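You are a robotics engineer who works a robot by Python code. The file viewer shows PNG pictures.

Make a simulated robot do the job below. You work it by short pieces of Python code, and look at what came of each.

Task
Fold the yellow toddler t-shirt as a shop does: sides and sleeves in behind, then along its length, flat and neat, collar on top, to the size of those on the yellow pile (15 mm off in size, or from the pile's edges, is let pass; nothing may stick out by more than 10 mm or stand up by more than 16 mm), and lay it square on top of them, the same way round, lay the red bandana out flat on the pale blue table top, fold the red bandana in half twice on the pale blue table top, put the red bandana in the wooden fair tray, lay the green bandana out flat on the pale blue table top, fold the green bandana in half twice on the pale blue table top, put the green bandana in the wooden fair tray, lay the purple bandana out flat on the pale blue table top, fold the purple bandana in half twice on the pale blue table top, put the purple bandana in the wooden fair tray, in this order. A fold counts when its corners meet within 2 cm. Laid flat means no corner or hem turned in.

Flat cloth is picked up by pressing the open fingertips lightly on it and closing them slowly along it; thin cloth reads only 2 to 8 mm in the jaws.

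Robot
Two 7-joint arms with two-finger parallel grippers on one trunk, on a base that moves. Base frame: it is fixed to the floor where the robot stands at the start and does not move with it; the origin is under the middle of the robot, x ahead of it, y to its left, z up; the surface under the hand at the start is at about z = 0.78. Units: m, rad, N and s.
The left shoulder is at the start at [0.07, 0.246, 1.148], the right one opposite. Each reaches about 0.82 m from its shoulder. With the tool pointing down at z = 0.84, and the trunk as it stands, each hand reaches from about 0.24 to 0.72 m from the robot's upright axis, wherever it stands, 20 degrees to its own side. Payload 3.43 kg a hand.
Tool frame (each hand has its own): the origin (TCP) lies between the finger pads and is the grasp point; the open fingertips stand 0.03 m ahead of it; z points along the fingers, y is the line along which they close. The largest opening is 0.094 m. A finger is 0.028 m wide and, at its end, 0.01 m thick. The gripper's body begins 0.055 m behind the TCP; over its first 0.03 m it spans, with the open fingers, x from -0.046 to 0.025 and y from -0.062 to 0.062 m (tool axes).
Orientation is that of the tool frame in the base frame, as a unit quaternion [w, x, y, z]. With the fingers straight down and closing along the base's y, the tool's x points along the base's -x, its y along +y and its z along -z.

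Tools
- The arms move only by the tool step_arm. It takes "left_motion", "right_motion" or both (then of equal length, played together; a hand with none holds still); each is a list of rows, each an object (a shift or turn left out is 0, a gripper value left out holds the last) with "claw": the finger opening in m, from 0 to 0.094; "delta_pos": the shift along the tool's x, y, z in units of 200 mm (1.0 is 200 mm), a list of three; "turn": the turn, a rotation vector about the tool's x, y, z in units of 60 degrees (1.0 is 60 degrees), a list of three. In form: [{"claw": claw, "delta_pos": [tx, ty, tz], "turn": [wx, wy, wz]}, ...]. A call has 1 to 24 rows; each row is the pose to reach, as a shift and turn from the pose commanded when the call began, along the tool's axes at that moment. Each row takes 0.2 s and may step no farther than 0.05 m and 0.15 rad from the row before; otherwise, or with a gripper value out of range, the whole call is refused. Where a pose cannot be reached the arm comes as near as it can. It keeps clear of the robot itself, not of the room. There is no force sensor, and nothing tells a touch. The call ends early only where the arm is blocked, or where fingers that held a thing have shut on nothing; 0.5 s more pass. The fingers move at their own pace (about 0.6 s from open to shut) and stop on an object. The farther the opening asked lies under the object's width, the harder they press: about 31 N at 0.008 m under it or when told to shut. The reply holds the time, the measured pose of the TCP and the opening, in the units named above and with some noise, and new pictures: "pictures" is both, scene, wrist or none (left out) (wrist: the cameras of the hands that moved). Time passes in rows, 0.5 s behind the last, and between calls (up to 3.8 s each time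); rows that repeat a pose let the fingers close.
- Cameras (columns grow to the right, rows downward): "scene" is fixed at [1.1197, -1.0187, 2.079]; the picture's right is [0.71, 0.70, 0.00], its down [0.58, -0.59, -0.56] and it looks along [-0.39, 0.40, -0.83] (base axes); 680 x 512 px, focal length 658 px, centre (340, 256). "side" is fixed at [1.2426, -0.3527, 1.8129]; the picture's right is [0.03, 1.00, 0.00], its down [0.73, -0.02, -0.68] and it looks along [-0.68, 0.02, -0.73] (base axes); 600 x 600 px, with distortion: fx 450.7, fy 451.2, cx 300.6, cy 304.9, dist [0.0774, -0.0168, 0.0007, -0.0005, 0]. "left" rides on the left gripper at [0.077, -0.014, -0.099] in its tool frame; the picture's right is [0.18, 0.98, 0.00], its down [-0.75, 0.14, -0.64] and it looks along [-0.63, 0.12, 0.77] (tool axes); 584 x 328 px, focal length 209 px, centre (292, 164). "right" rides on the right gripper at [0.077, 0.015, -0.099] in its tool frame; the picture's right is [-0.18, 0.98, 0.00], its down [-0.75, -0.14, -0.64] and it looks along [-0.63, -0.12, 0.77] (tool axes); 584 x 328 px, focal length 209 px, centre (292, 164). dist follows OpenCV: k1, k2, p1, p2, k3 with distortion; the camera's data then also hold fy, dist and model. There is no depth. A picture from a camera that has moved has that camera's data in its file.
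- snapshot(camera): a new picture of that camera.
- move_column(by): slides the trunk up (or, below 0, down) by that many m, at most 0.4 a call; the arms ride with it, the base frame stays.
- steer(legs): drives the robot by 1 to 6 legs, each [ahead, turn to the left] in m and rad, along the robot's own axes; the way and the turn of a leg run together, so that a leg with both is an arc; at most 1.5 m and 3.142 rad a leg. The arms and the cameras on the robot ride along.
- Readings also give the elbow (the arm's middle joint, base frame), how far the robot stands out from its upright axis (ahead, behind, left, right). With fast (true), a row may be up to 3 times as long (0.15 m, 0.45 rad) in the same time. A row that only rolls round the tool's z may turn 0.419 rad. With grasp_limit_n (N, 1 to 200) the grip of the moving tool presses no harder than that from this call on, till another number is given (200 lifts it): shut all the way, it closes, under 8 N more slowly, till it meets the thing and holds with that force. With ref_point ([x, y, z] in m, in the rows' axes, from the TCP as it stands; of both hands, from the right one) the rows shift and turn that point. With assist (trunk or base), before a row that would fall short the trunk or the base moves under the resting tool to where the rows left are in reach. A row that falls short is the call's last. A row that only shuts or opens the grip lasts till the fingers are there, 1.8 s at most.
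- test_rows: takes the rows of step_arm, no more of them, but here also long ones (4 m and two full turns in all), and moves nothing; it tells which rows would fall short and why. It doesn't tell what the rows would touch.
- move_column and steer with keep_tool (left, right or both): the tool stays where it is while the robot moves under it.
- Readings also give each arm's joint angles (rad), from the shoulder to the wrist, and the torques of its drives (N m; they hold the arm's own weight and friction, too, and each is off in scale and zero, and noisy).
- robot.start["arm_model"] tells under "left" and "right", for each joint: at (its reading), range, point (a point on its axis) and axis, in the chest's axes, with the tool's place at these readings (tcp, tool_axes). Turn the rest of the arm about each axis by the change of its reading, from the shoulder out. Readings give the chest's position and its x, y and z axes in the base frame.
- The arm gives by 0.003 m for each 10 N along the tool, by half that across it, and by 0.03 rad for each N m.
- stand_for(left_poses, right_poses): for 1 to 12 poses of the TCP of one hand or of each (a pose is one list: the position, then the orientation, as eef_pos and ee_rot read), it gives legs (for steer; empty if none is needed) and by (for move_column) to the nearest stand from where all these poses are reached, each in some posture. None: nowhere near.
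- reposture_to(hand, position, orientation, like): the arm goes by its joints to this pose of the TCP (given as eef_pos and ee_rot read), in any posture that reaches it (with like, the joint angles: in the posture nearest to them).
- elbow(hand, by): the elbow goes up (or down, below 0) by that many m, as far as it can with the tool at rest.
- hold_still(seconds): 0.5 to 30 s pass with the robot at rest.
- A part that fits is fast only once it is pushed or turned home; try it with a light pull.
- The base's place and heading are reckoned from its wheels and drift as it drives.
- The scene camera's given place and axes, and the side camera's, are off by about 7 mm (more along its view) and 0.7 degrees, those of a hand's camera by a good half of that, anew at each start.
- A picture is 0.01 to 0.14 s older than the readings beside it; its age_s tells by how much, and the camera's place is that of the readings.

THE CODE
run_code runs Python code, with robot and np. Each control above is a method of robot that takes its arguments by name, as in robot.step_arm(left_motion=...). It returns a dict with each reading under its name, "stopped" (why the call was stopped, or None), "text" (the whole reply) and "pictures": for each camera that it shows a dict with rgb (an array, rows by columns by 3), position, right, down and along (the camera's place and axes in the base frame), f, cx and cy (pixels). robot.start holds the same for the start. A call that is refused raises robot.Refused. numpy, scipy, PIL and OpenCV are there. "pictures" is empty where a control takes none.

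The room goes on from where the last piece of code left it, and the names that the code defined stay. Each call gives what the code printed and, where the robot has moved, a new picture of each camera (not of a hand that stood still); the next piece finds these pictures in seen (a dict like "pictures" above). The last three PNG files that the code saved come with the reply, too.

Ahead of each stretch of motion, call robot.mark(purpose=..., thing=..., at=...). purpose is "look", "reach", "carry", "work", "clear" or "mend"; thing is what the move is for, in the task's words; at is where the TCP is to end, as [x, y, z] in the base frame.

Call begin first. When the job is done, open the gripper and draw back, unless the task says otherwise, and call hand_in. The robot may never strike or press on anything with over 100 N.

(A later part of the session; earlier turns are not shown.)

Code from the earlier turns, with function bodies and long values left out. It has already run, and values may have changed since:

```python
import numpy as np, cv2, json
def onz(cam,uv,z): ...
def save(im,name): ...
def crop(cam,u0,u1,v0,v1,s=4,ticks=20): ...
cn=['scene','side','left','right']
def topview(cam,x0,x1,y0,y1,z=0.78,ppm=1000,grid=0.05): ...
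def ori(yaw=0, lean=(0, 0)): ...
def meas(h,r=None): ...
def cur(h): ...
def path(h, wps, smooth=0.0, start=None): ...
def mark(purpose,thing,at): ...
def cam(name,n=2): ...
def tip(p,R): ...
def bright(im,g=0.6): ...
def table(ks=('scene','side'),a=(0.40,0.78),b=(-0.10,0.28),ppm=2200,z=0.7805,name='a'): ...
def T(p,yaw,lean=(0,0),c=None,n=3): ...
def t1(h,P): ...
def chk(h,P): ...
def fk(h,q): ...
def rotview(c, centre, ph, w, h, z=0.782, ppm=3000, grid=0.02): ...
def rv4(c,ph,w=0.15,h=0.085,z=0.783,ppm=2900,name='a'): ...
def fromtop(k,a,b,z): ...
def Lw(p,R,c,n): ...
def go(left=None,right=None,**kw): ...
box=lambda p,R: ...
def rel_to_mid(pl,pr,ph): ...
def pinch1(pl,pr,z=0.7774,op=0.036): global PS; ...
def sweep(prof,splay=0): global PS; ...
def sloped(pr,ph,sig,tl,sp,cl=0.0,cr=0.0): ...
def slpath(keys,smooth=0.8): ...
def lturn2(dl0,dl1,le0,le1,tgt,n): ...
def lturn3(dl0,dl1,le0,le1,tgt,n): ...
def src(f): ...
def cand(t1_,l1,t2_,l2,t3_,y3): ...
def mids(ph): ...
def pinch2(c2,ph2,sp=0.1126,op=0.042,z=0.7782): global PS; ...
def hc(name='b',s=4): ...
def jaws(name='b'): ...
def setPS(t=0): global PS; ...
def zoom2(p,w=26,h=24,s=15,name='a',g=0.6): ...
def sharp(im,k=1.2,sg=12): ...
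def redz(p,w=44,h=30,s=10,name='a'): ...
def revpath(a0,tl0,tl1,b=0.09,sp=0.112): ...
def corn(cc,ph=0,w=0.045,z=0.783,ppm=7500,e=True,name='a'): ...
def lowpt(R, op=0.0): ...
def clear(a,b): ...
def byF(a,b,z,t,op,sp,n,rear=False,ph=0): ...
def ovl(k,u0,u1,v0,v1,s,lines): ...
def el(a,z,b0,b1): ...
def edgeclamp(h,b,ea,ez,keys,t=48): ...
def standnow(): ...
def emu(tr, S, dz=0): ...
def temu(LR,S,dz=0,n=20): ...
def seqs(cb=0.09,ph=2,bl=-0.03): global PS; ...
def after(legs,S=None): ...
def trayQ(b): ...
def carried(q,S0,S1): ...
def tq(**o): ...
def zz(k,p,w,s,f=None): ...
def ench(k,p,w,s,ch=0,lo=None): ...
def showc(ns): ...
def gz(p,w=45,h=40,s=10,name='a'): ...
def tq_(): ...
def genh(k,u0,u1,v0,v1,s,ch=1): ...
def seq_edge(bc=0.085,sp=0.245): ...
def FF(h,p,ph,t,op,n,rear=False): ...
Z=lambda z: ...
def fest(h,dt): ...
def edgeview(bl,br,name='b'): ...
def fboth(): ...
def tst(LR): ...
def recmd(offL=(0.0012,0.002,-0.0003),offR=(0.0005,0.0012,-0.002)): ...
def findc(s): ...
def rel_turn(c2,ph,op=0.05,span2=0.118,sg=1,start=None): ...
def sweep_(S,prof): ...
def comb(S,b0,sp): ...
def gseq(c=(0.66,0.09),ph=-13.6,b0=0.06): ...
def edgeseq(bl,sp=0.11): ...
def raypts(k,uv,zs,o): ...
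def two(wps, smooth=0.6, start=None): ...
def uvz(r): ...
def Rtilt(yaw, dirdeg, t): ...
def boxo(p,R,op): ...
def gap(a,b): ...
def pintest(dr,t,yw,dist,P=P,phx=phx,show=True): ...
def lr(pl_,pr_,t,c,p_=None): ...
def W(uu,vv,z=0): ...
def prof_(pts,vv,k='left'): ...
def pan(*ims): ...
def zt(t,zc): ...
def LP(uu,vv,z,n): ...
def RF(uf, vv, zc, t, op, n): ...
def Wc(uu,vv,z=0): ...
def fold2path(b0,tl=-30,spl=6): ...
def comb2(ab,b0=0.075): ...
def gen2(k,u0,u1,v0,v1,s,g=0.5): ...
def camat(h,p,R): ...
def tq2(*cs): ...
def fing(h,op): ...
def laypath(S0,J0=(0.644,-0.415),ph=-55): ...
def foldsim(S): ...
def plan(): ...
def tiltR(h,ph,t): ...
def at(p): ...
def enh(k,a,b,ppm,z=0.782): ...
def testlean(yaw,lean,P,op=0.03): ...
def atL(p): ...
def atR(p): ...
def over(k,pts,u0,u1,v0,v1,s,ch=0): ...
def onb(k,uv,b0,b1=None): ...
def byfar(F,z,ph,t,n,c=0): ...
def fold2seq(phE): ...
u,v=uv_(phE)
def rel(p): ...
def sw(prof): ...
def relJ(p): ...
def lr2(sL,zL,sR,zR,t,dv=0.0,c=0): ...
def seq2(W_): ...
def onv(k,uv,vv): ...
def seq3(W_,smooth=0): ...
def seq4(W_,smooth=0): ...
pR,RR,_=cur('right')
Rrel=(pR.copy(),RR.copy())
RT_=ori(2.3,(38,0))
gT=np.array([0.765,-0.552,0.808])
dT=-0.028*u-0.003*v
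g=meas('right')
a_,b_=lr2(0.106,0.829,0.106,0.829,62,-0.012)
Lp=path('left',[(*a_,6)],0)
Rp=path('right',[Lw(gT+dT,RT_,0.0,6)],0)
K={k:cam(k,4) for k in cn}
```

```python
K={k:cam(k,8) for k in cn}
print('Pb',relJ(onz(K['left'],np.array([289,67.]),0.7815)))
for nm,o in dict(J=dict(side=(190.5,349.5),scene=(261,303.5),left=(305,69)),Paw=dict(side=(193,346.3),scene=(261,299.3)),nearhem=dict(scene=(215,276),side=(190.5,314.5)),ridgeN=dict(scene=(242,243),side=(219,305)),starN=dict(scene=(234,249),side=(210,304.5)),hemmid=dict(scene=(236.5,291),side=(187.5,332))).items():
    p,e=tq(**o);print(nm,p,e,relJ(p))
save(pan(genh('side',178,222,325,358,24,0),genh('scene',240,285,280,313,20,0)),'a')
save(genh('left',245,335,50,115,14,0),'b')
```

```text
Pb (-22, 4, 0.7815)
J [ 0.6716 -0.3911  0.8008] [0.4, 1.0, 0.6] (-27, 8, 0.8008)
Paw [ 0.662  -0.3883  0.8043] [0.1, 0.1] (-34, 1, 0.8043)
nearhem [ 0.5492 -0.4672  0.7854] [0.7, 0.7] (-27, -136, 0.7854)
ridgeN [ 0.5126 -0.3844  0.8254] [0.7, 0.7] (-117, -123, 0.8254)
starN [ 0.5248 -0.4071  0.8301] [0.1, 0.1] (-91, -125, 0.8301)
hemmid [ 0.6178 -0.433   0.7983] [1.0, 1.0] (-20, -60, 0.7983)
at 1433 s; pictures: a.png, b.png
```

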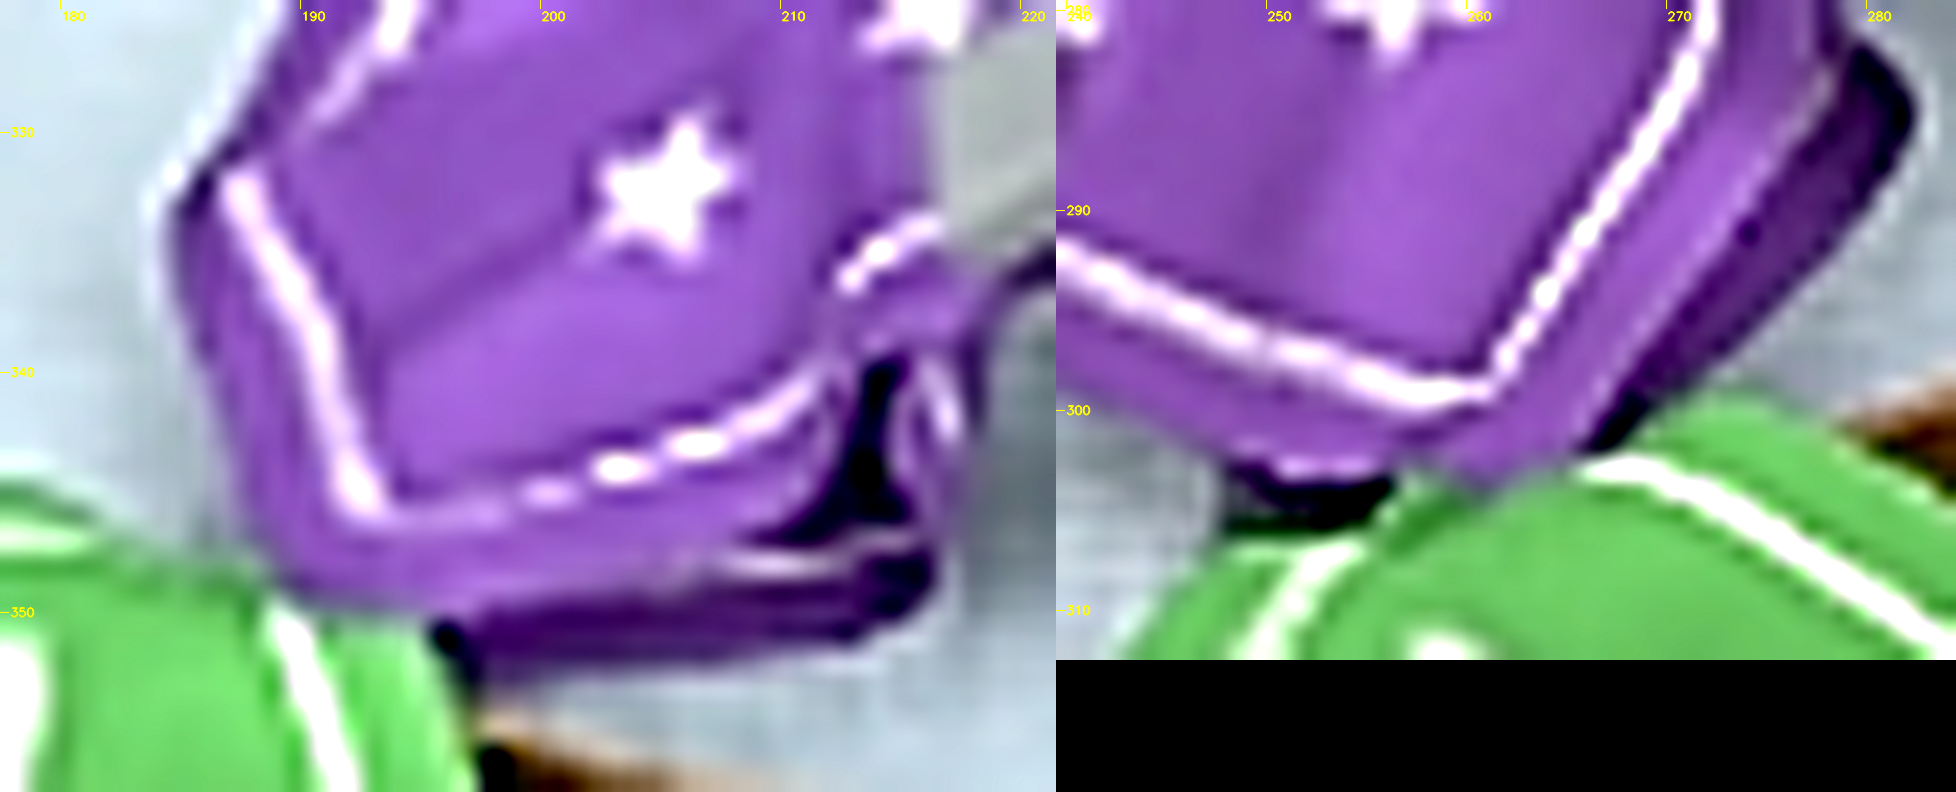

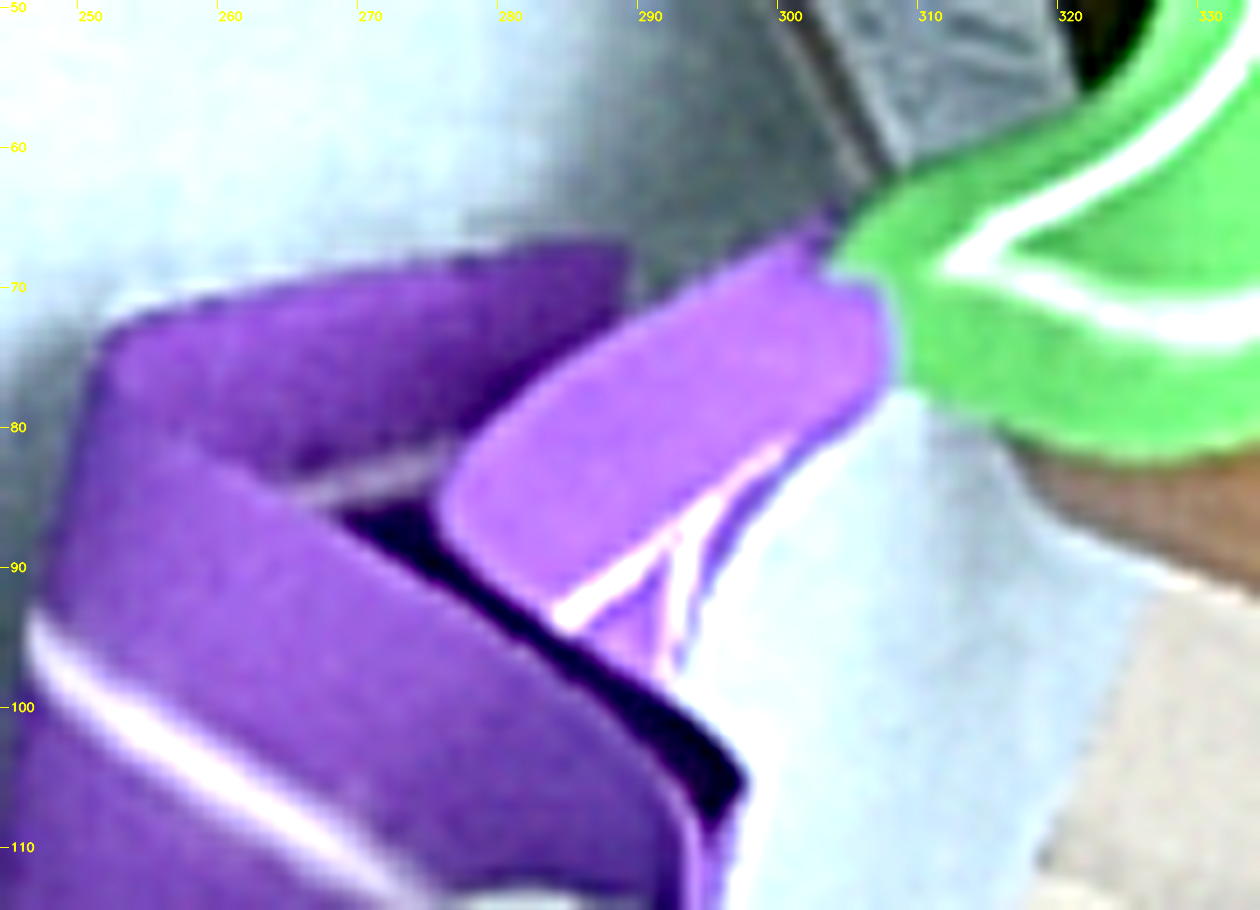

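```python
s0=tq(scene=(229,252.5),side=(203.5,304.5))[0];s1=tq(scene=(234,249),side=(210,304.5))[0];print(relJ(s0),relJ(s1))
dN=s1-s0
pN=Rrel[0]+dN;RN=Rrel[1]
p0=gT+dT
Rp=path('right',[Lw(p0,RT_,0.022,3),Lw(p0-0.035*RT_[:,2]+Z(0.008),RT_,0.022,2)],0)
Rp+=path('right',[T((0.60,-0.52,0.895),14,(36,-20),0.026,5),(pN-0.045*u-0.03*v+Z(0.05),RN,0.03,6),(pN-0.036*RN[:,2],RN,0.03,3)],0.5,start=Rp[-1])
print(t1('right',Rp),chk('right',Rp),[gap(cur('left'),b) for b in Rp])
def lowover(P):
    o=[]
    for q in P:
        B=boxo(*q[:3]);e=B[:,:2]-np.array([0.679,-0.418]);uu=e@u[:2];vv=e@v[:2];m=(uu>-0.125)&(uu<0)&(vv>-0.15)&(vv<0.01)
        o.append(round(B[m,2].min(),3) if m.any() else None)
    return o
print(lowover(Rp))
```

```text
(-73, -123, 0.8365) (-91, -125, 0.8301)
every row is in reach [0.034 0.12 ] [0.14, 0.14, 0.14, 0.141, 0.143, 0.133, 0.129, 0.124, 0.116, 0.104, 0.069, 0.039, 0.032, 0.036, 0.042, 0.047, 0.04, 0.029, 0.02]
[None, None, None, None, None, 0.897, 0.904, 0.909, 0.914, 0.903, 0.872, 0.866, 0.86, 0.858, 0.861, None, None, None, 0.859]
at 1433 s; pictures: scene, side
```

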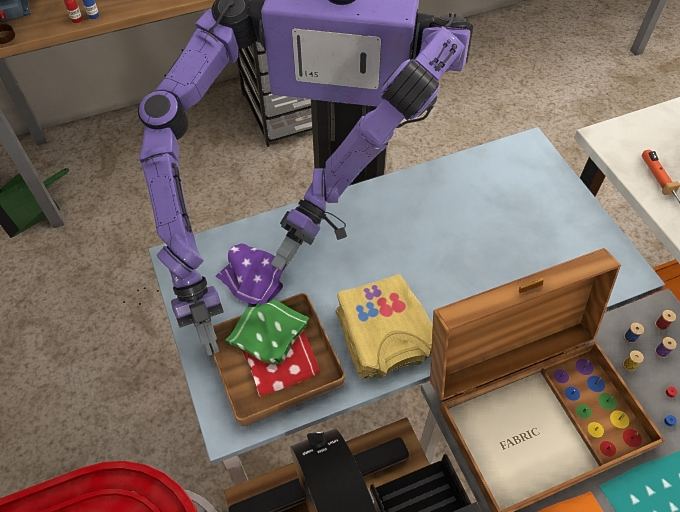

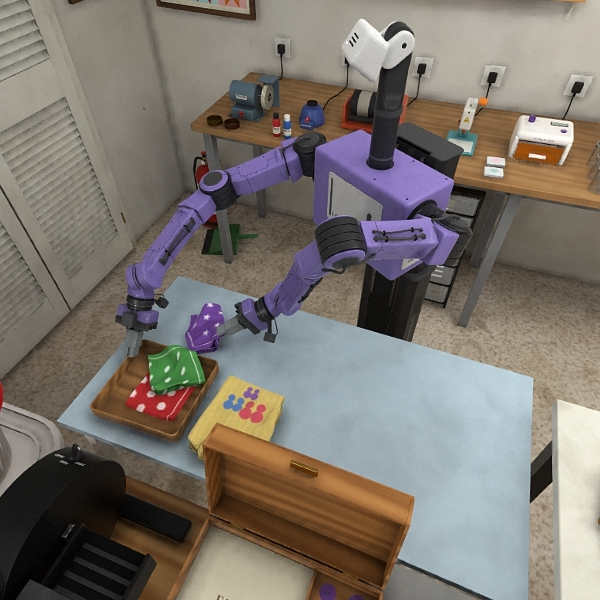

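```python
mark('reach','purple bandana, near end of the fold',pN);go(right=Rp)
K={k:cam(k,4) for k in cn}
save(pan(genh('side',185,250,280,350,12,0),genh('scene',210,290,215,290,11,0)),'a')
pts=[(pN+0.03*RN[:,2]-0.014*v,(255,0,0)),(np.array([0.5126,-0.3844,0.8254]),(0,255,0))]
save(over('right',pts,200,420,30,200,6),'b')
```

```text
right at [ 0.4881 -0.3459  0.8504] off mm [ 0.9  1.1 -0.2] rot [-0.    -0.004 -0.007] grip 0.0307 q [ 1.24  0.61  1.19  2.19 -2.04 -2.52  1.58]
at 1438 s; pictures: scene, right, side, a.png, b.png
```

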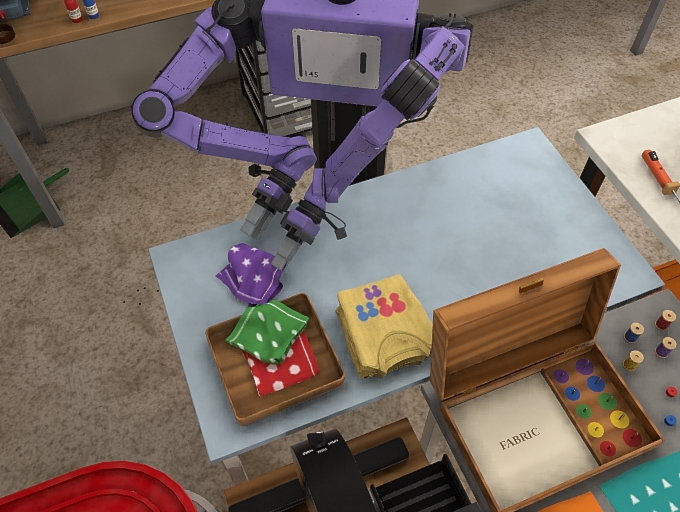

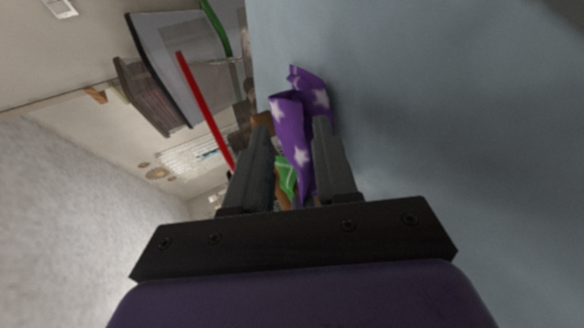

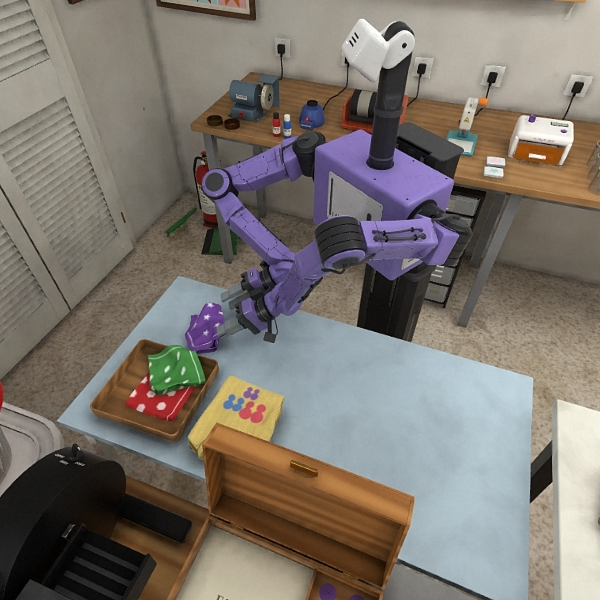

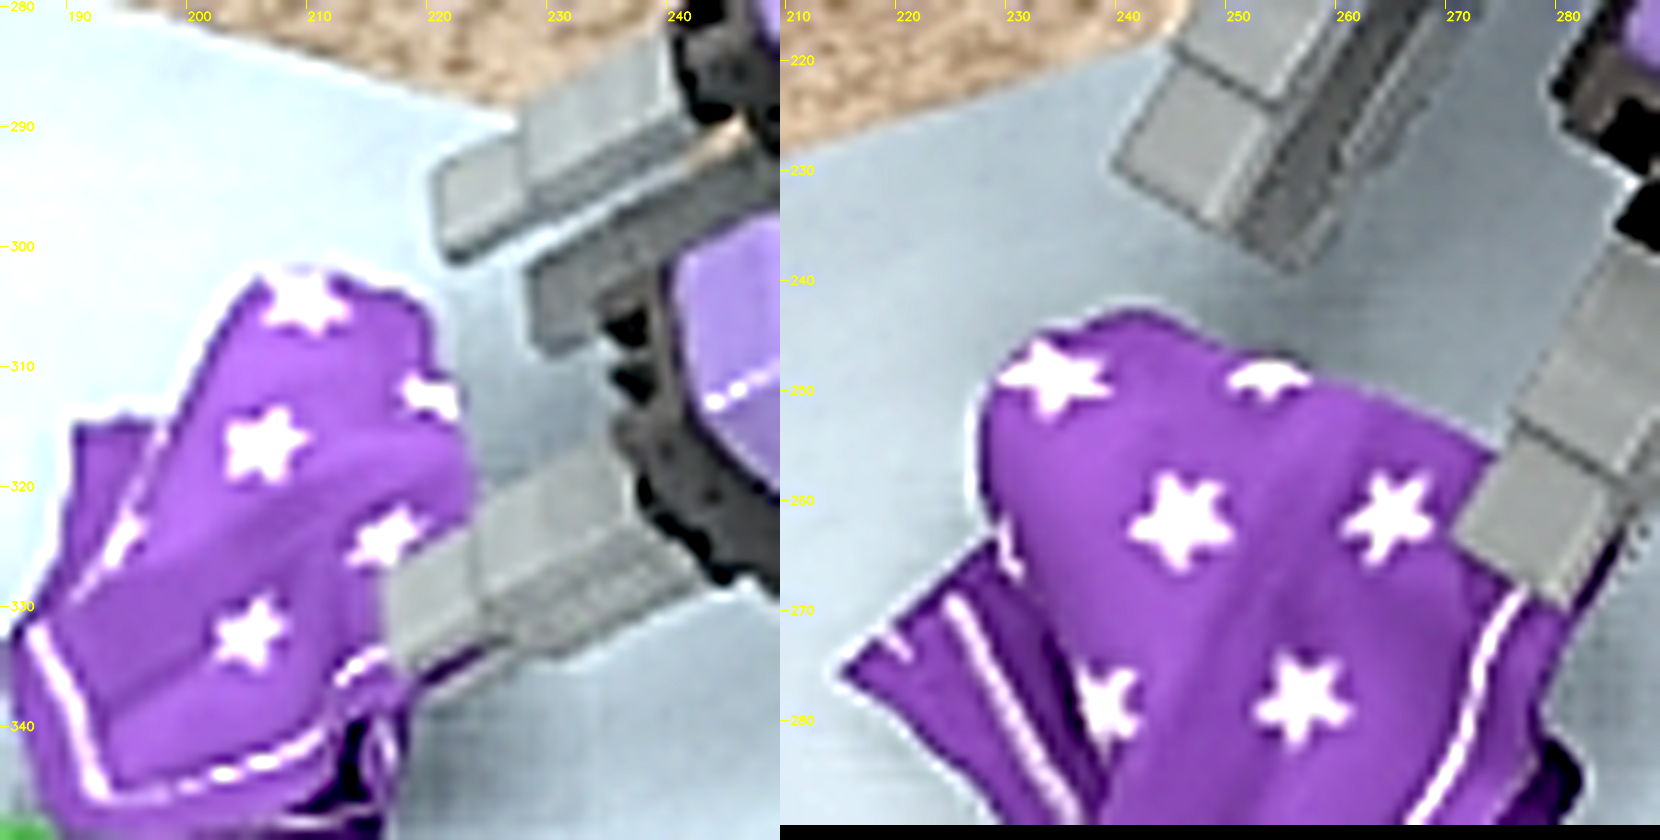

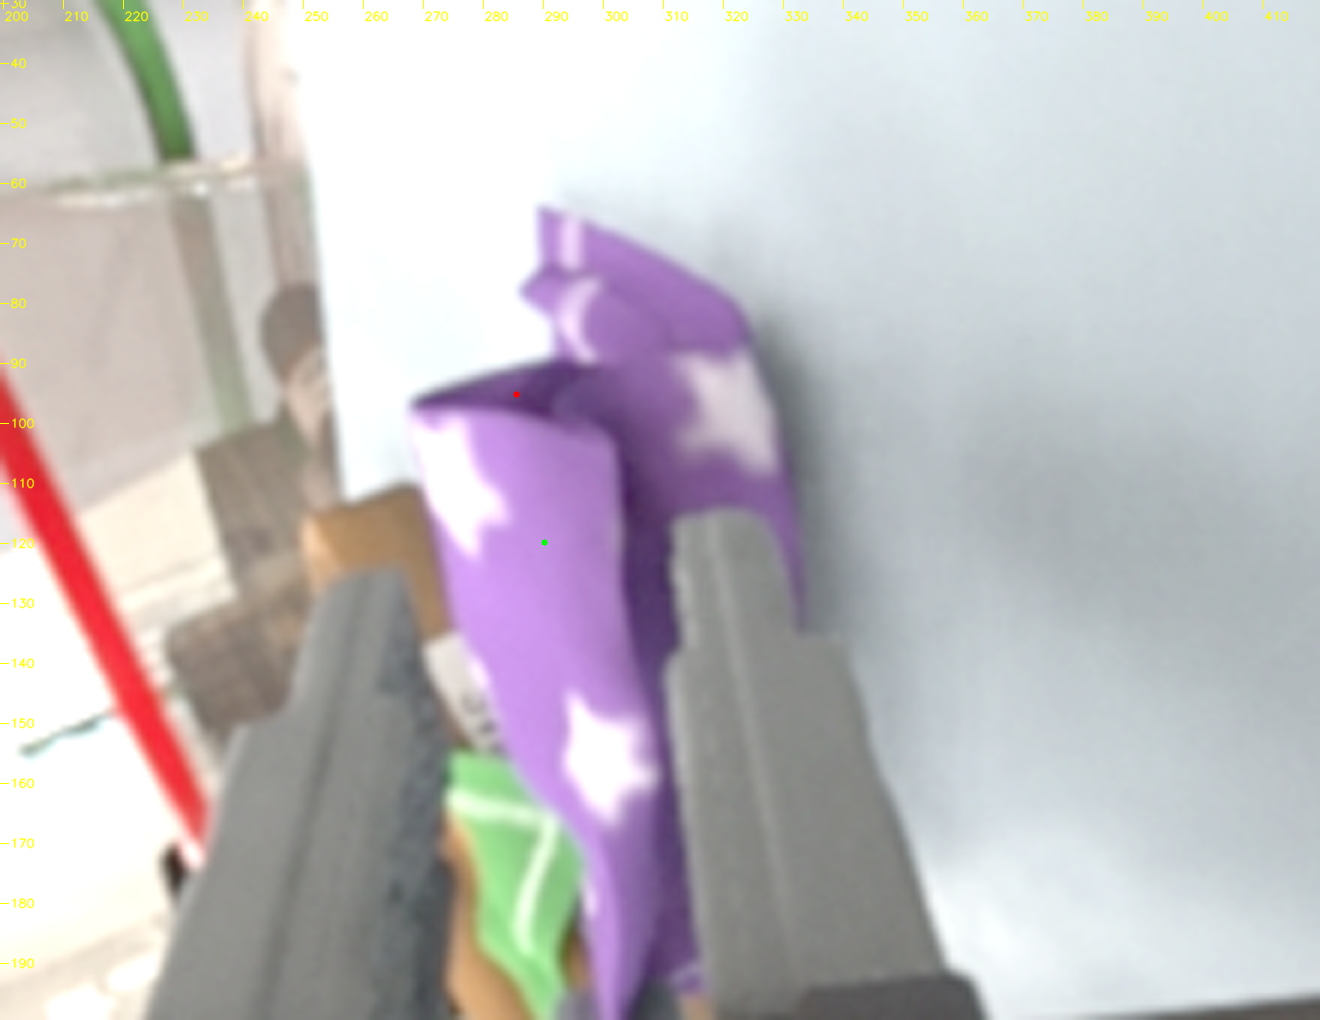

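```python
pts={}
for nm,o in dict(rc=dict(right=(301,103),scene=(241,242.6),side=(218,303.5)),star=dict(right=(274,109),scene=(234,249),side=(210,304.5)),star2=dict(right=(300,157),scene=(254,249),side=(220.5,312.5))).items():
    p,e=tq(**o);pts[nm]=p;print(nm,e,relJ(p),(RN.T@(p-pN)*1e3).round(1))
for vv in(-0.138,-0.133):
    print([onv('right',q,vv) for q in[(268,97),(285,99),(301,103),(292,97),(300,90),(310,88)]])
```

```text
rc [2.3, 4.1, 4.7] (-117, -134, 0.8166) [ 9.4  9.2 19.1]
star [0.2, 0.5, 0.4] (-91, -126, 0.8287) [  1.6 -13.8  36.6]
star2 [1.5, 0.2, 1.6] (-120, -89, 0.8265) [-35.3   1.6  12.6]
[(-91, -138, 0.831), (-108, -138, 0.8229), (-125, -138, 0.818), (-109, -138, 0.8172), (-102, -138, 0.8056), (-105, -138, 0.798)]
[(-78, -133, 0.827), (-96, -133, 0.8182), (-115, -133, 0.8129), (-97, -133, 0.8121), (-89, -133, 0.7996), (-93, -133, 0.7914)]
at 1438 s; pictures: none, as the robot has not moved
```

```python
pG=pN+0.002*RN[:,1]+0.003*RN[:,2]
Rp=path('right',[(pG-0.022*RN[:,2]+0.002*RN[:,1],RN,0.032,1),(pG,RN,0.032,2),(pG,RN,0.0,4),(pG,RN,0.0,1)],0)
print([gap(cur('left'),b) for b in Rp])
go(right=Rp)
K={k:cam(k,4) for k in cn}
save(pan(genh('side',180,245,290,360,12,0),genh('scene',210,290,230,310,11,0)),'a')
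save(gen2('right',220,400,40,190,6,0.6),'b')
print(relJ(cur('right')[0]+0.03*RN[:,2]),relJ(cur('left')[0]+0.03*cur('left')[1][:,2]))
```

```text
[0.019, 0.019, 0.02, 0.02, 0.02, 0.02, 0.02, 0.02]
right at [ 0.5059 -0.3748  0.8303] off mm [ 0.6  0.4 -0.3] rot [-0.001 -0.002  0.001] grip 0.0029 q [ 1.31  0.62  1.11  2.1  -2.19 -2.27  1.44]
(-102, -124, 0.8165) (-106, -16, 0.829)
at 1441 s; pictures: scene, right, side, a.png, b.png
```

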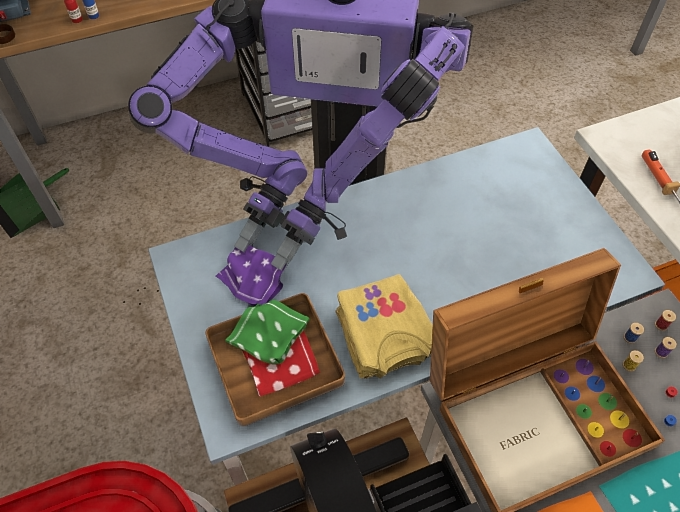

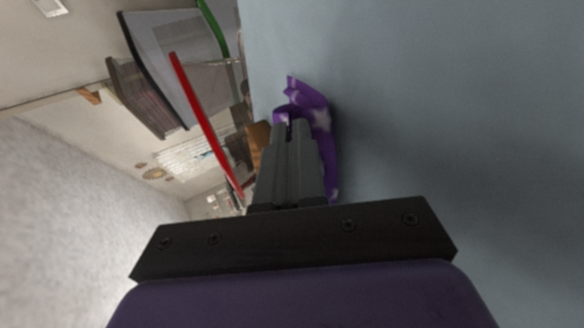

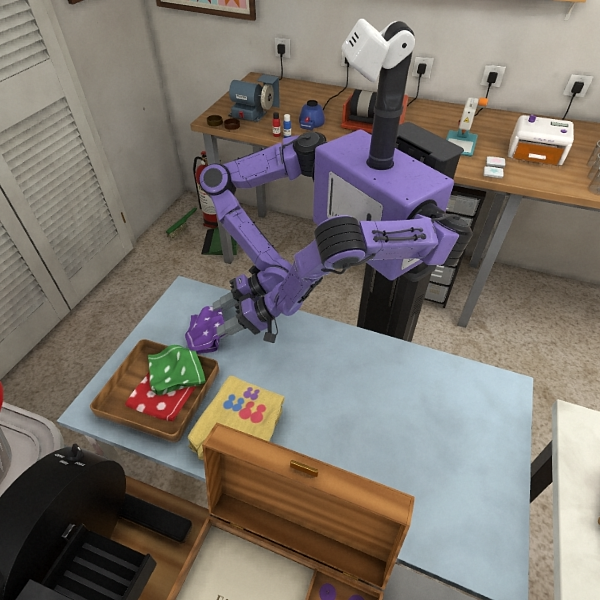

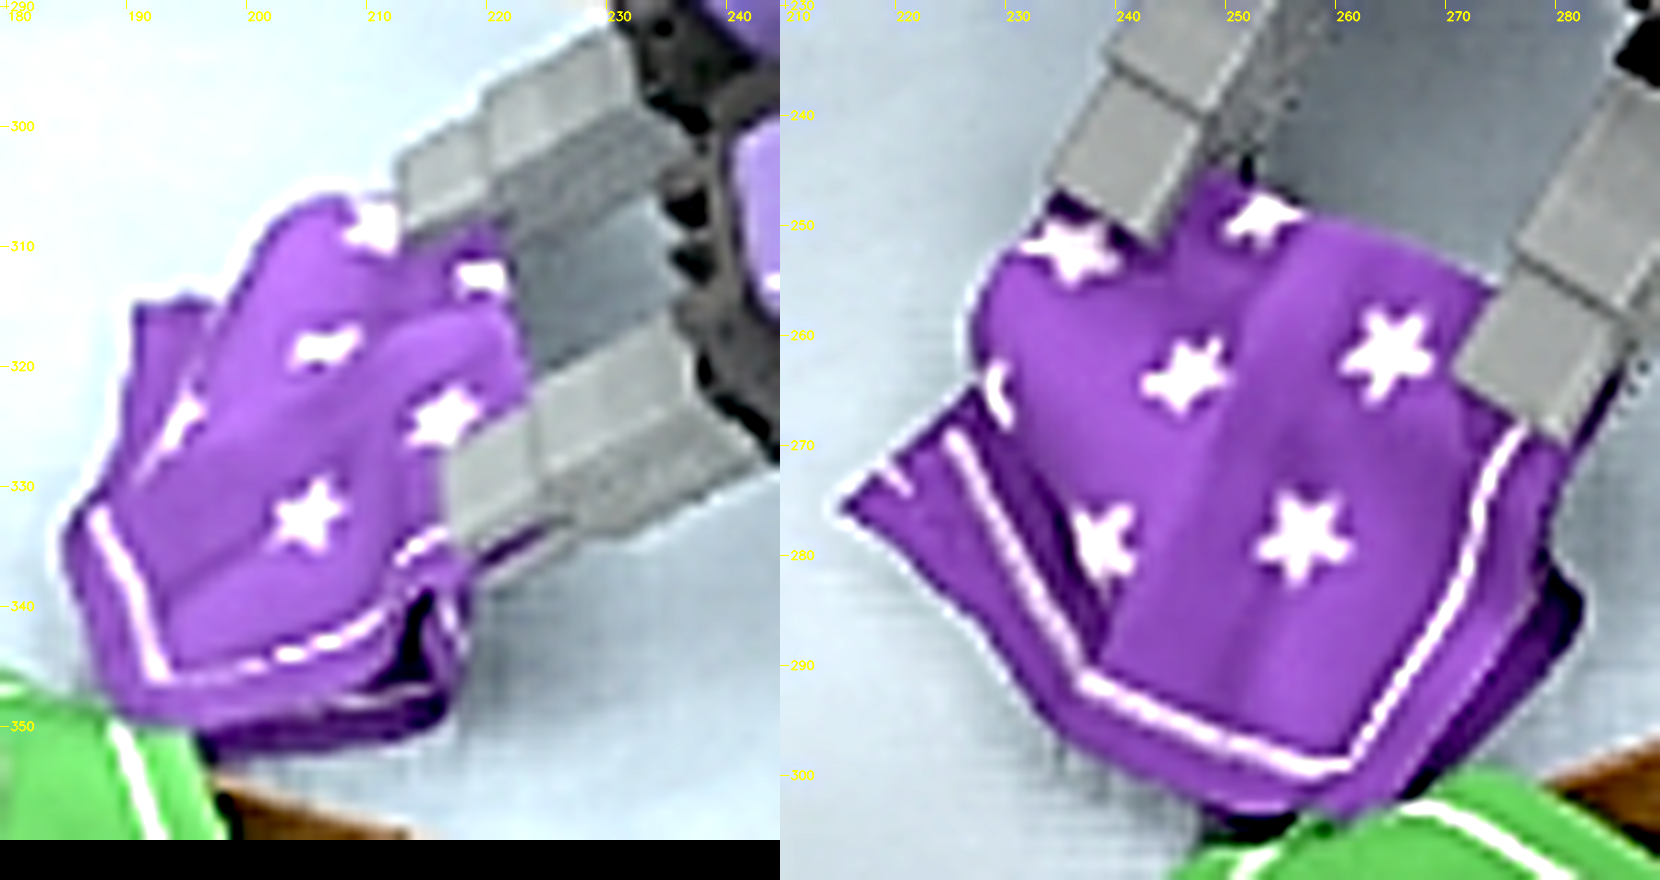

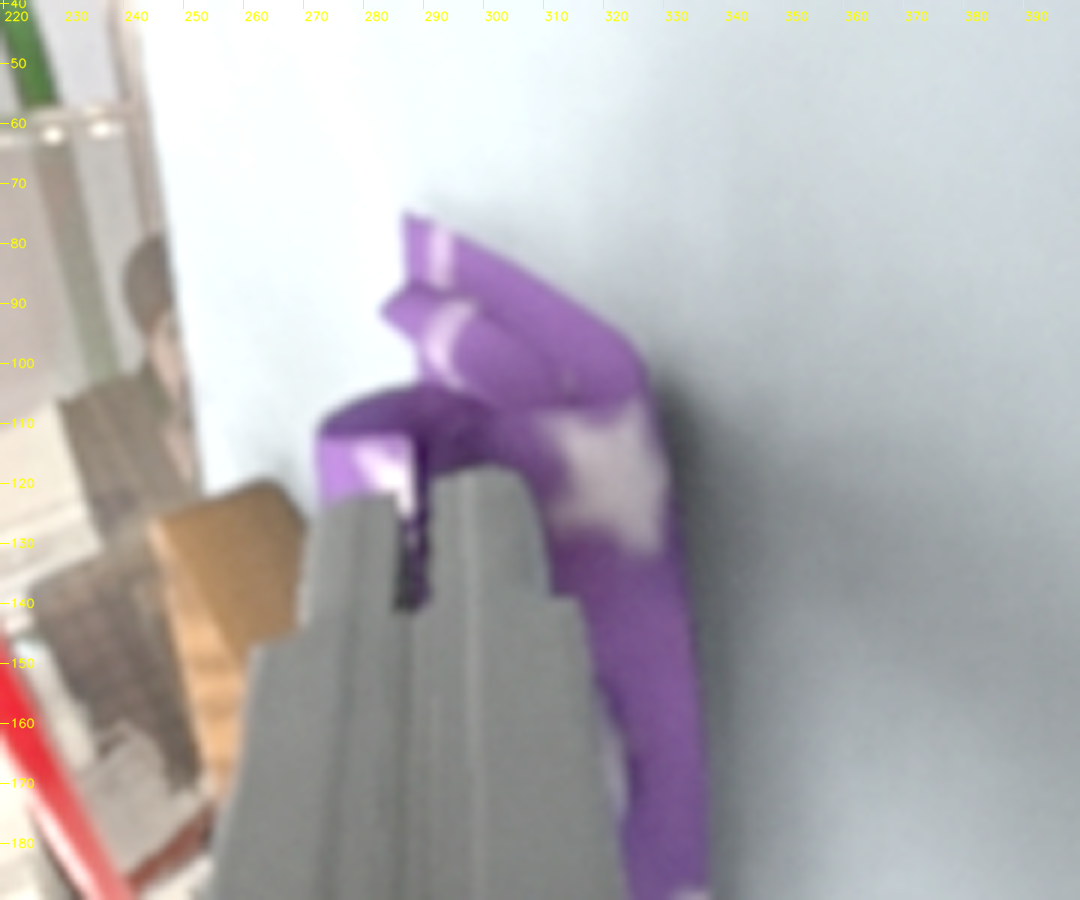

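```python
def lr3(sL,zL,sR,zR,t,vL,vR,c=0):
    J0=np.array([0.679,-0.418,0]);pL=J0-sL*u+vL*v+Z(zL);pR=J0-sR*u+vR*v+Z(zR)
    a,b=lr2(sL,zL,sR,zR,t);return (tip(pL,a[1]),a[1],c),(tip(pR,b[1]),b[1],c)
def seq5(W_,smooth=0):
    L=[];R=[]
    for *w,n in W_:
        a,b=lr3(*w);L.append((*a,n));R.append((*b,n))
    return path('left',L,smooth),path('right',R,smooth)
LR=seq5([(0.110,0.824,0.122,0.820,61,-0.016,-0.126,3),(0.116,0.812,0.133,0.809,57,-0.016,-0.127,3)],0.4)
print(tst(LR),[gap(a,b) for a,b in zip(*LR)])
mark('work','purple bandana, second fold',LR[0][-1][0]);go(*LR)
K={k:cam(k,6) for k in cn}
save(pan(genh('side',180,245,290,360,12,0),genh('scene',210,300,225,310,11,0)),'a')
save(pan(gen2('left',220,360,40,190,6,0.6),gen2('right',230,370,40,190,6,0.6)),'b')
```

```text
every row is in reach [0.02, 0.02, 0.022, 0.021, 0.021, 0.021]
left at [ 0.5912 -0.3056  0.8302] off mm [0.4 1.  1.9] rot [ 0.001 -0.009  0.006] grip 0.0026 q [ 1.97 -0.19  0.57  1.85 -2.61 -1.03  1.27]
right at [ 0.4881 -0.3504  0.825 ] off mm [ 0.9  0.9 -0.3] rot [0.001 0.    0.001] grip 0.0029 q [ 1.28  0.61  1.13  2.16 -2.1  -2.31  1.47]
at 1443 s; pictures: scene, right, left, side, a.png, b.png
```

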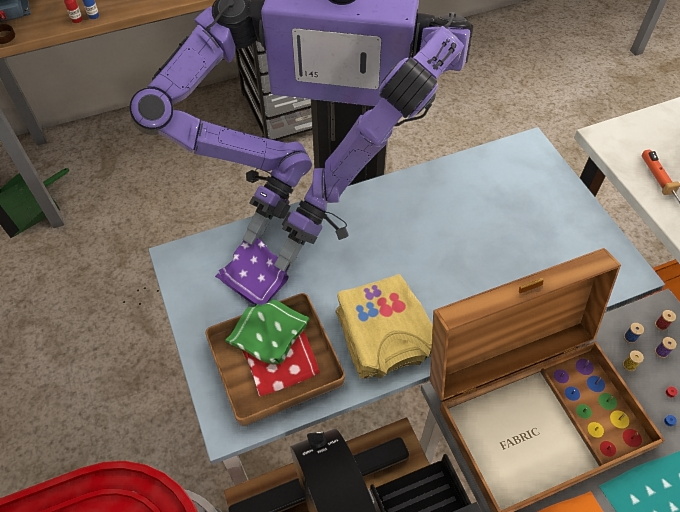

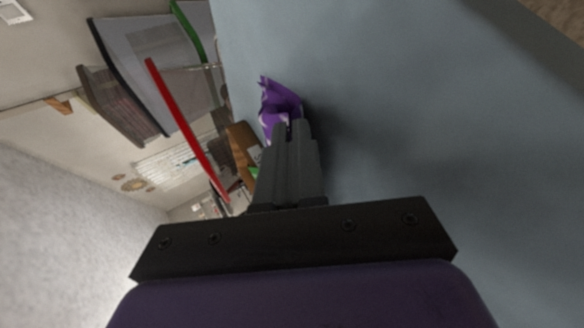

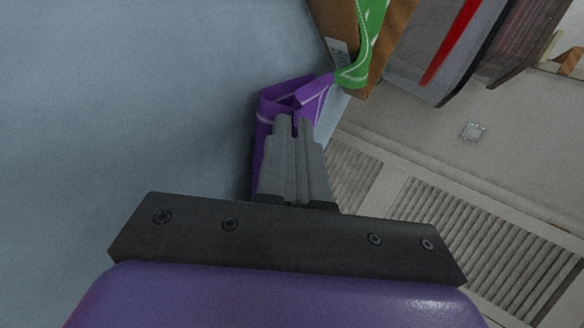

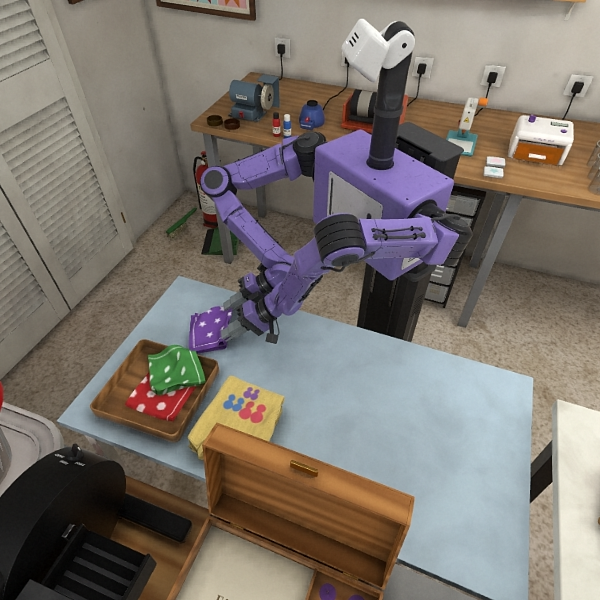

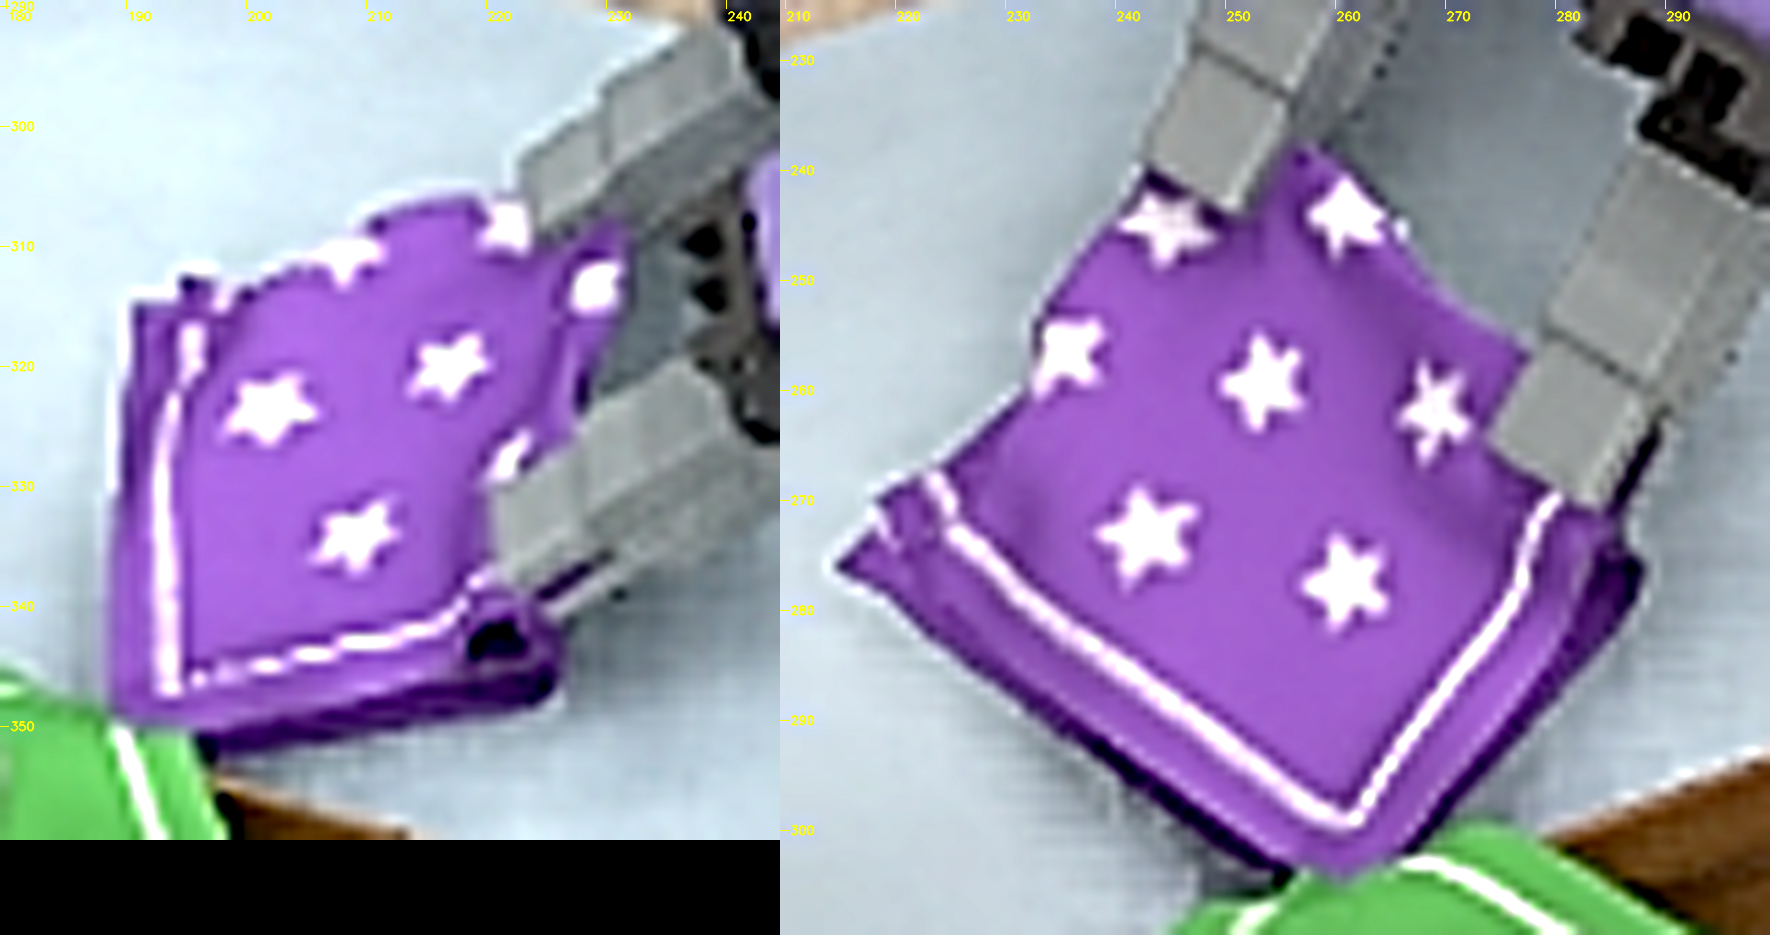

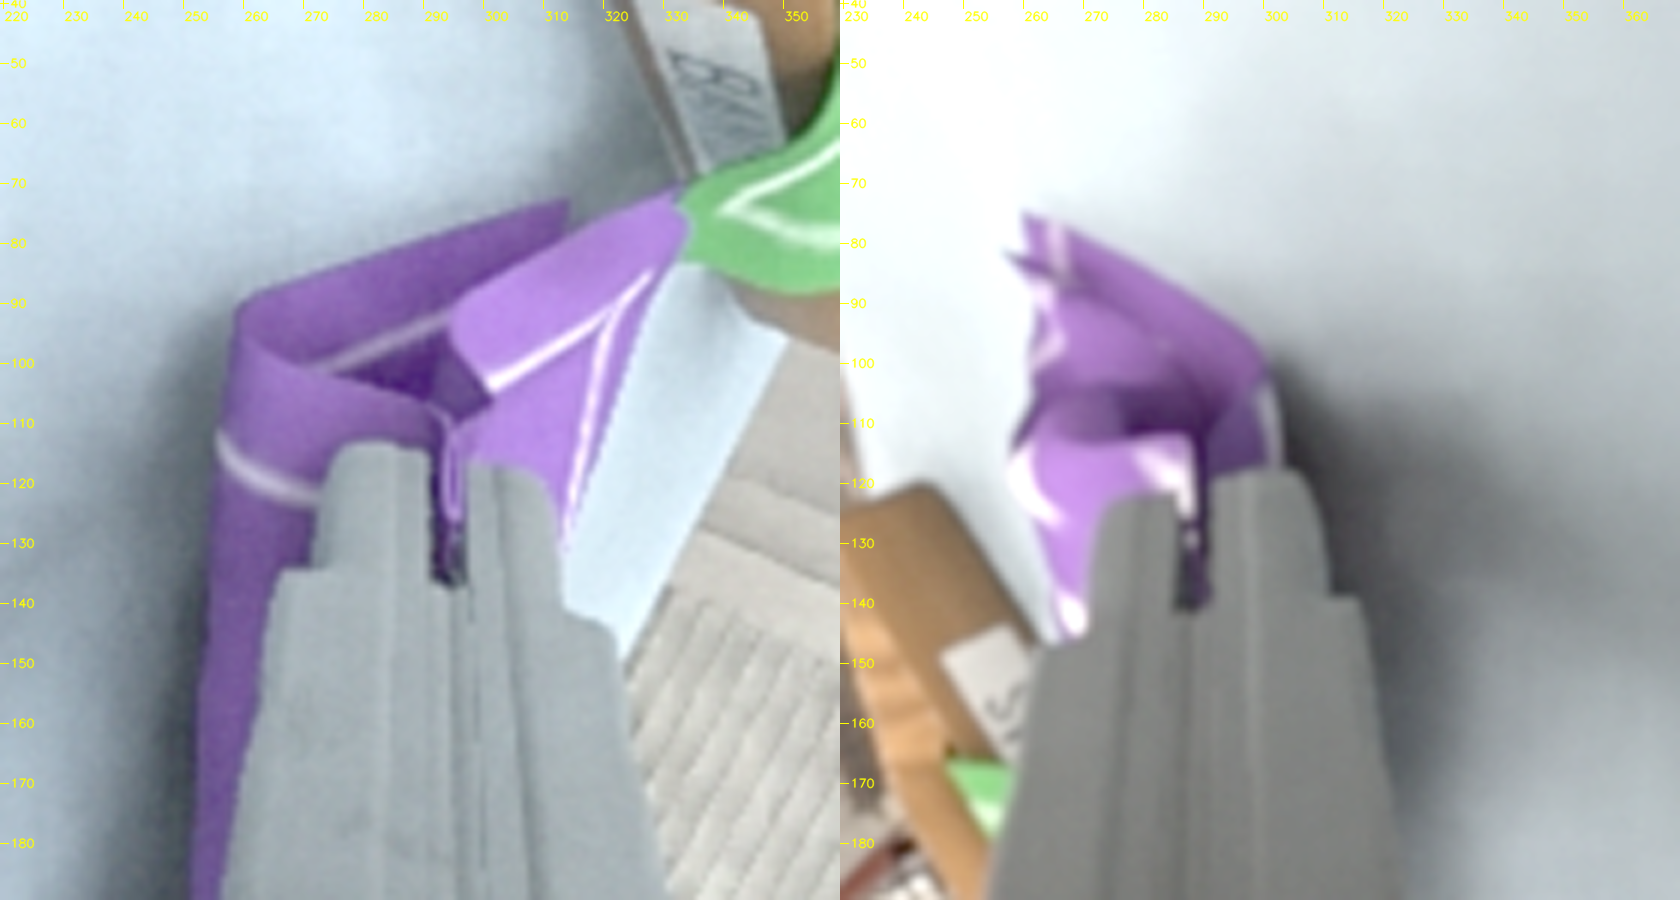

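```python
print('Pb',relJ(onz(K['left'],np.array([314.3,73.]),0.7815)))
for nm,o in dict(Pat=dict(side=(189.5,350),left=(334,70)),Paw=dict(side=(193.6,346.7),scene=(261.3,299.5),left=(327,85)),nearhem=dict(scene=(214.7,276),side=(190.5,314.5),right=(260,75)),nearup=dict(scene=(218,270),side=(194.5,312.5),right=(257,82))).items():
    p,e=tq(**o);print(nm,p,e,relJ(p))
table(ks=('scene','side'),a=(0.47,0.72),b=(-0.50,-0.27),ppm=3500,z=0.79,name='a')
```

```text
Pb (-29, 5, 0.7815)
Pat [ 0.6757 -0.3918  0.8001] [1.6, 1.6] (-24, 11, 0.8001)
Paw [ 0.6606 -0.3877  0.8007] [0.3, 0.2, 0.2] (-35, 0, 0.8007)
nearhem [ 0.5443 -0.4692  0.7781] [1.6, 2.3, 1.2] (-28, -141, 0.7781)
nearup [ 0.5387 -0.4572  0.7881] [1.1, 1.4, 0.8] (-41, -140, 0.7881)
at 1443 s; pictures: a.png
```

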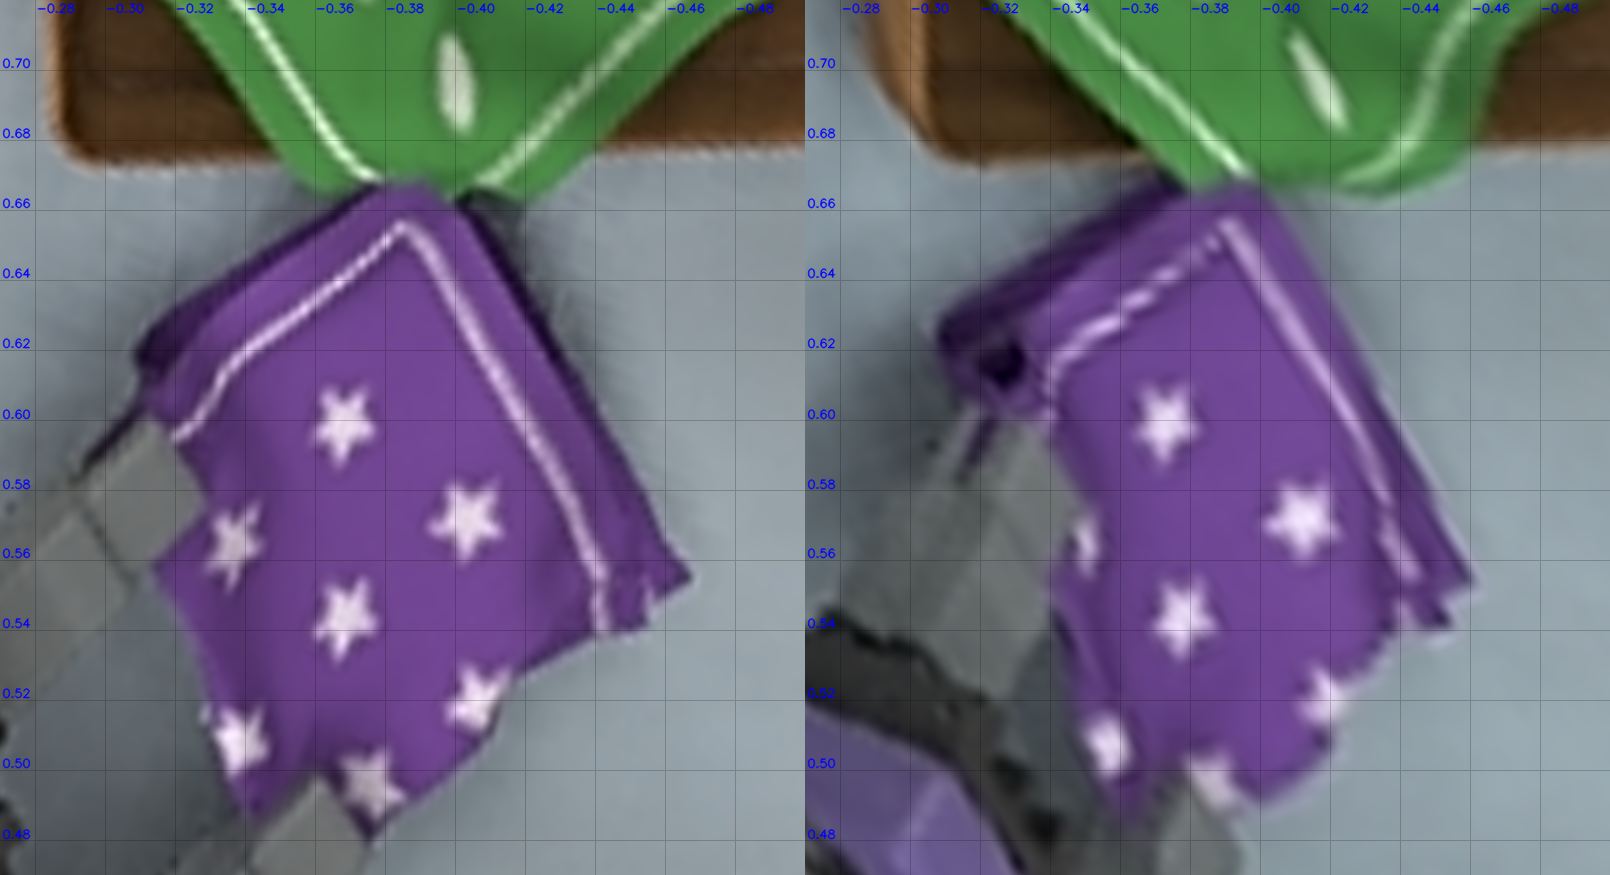

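```python
LR=seq5([(0.119,0.804,0.136,0.802,53,-0.017,-0.128,2)],0)
out=[]
for h,P in zip(('left','right'),LR):
    p,R,c=P[-1]
    P=P+path(h,[(p+Z(0.0015),R,0.02,3),(p-0.020*u+Z(0.009),R,0.02,2),(p-0.040*u+Z(0.035),R,0.02,2)],0,start=P[-1]);out.append(P)
print(tst(out),[round(boxo(*q[:3])[:,2].min(),3) for q in out[0]])
mark('clear','purple bandana',out[0][-1][0]);go(*out)
K={k:cam(k,6) for k in cn}
table(ks=('scene','side'),a=(0.47,0.72),b=(-0.50,-0.27),ppm=3500,z=0.79,name='a')
save(pan(gen2('left',220,380,30,190,5,0.6),gen2('right',200,360,30,190,5,0.6)),'b')
```

```text
every row is in reach [0.8, 0.796, 0.794, 0.792, 0.789, 0.793, 0.797, 0.81, 0.823]
left at [ 0.5684 -0.2715  0.8583] off mm [0.6 0.2 1.2] rot [ 0.003 -0.006  0.006] grip 0.02 q [ 2.09 -0.09  0.65  2.05 -2.51 -1.04  1.18]
right at [ 0.465  -0.3161  0.8549] off mm [ 0.7  0.3 -0.2] rot [ 0.003 -0.003  0.   ] grip 0.0203 q [ 1.23  0.61  1.24  2.3  -1.85 -2.55  1.62]
at 1451 s; pictures: scene, right, left, side, a.png, b.png
```

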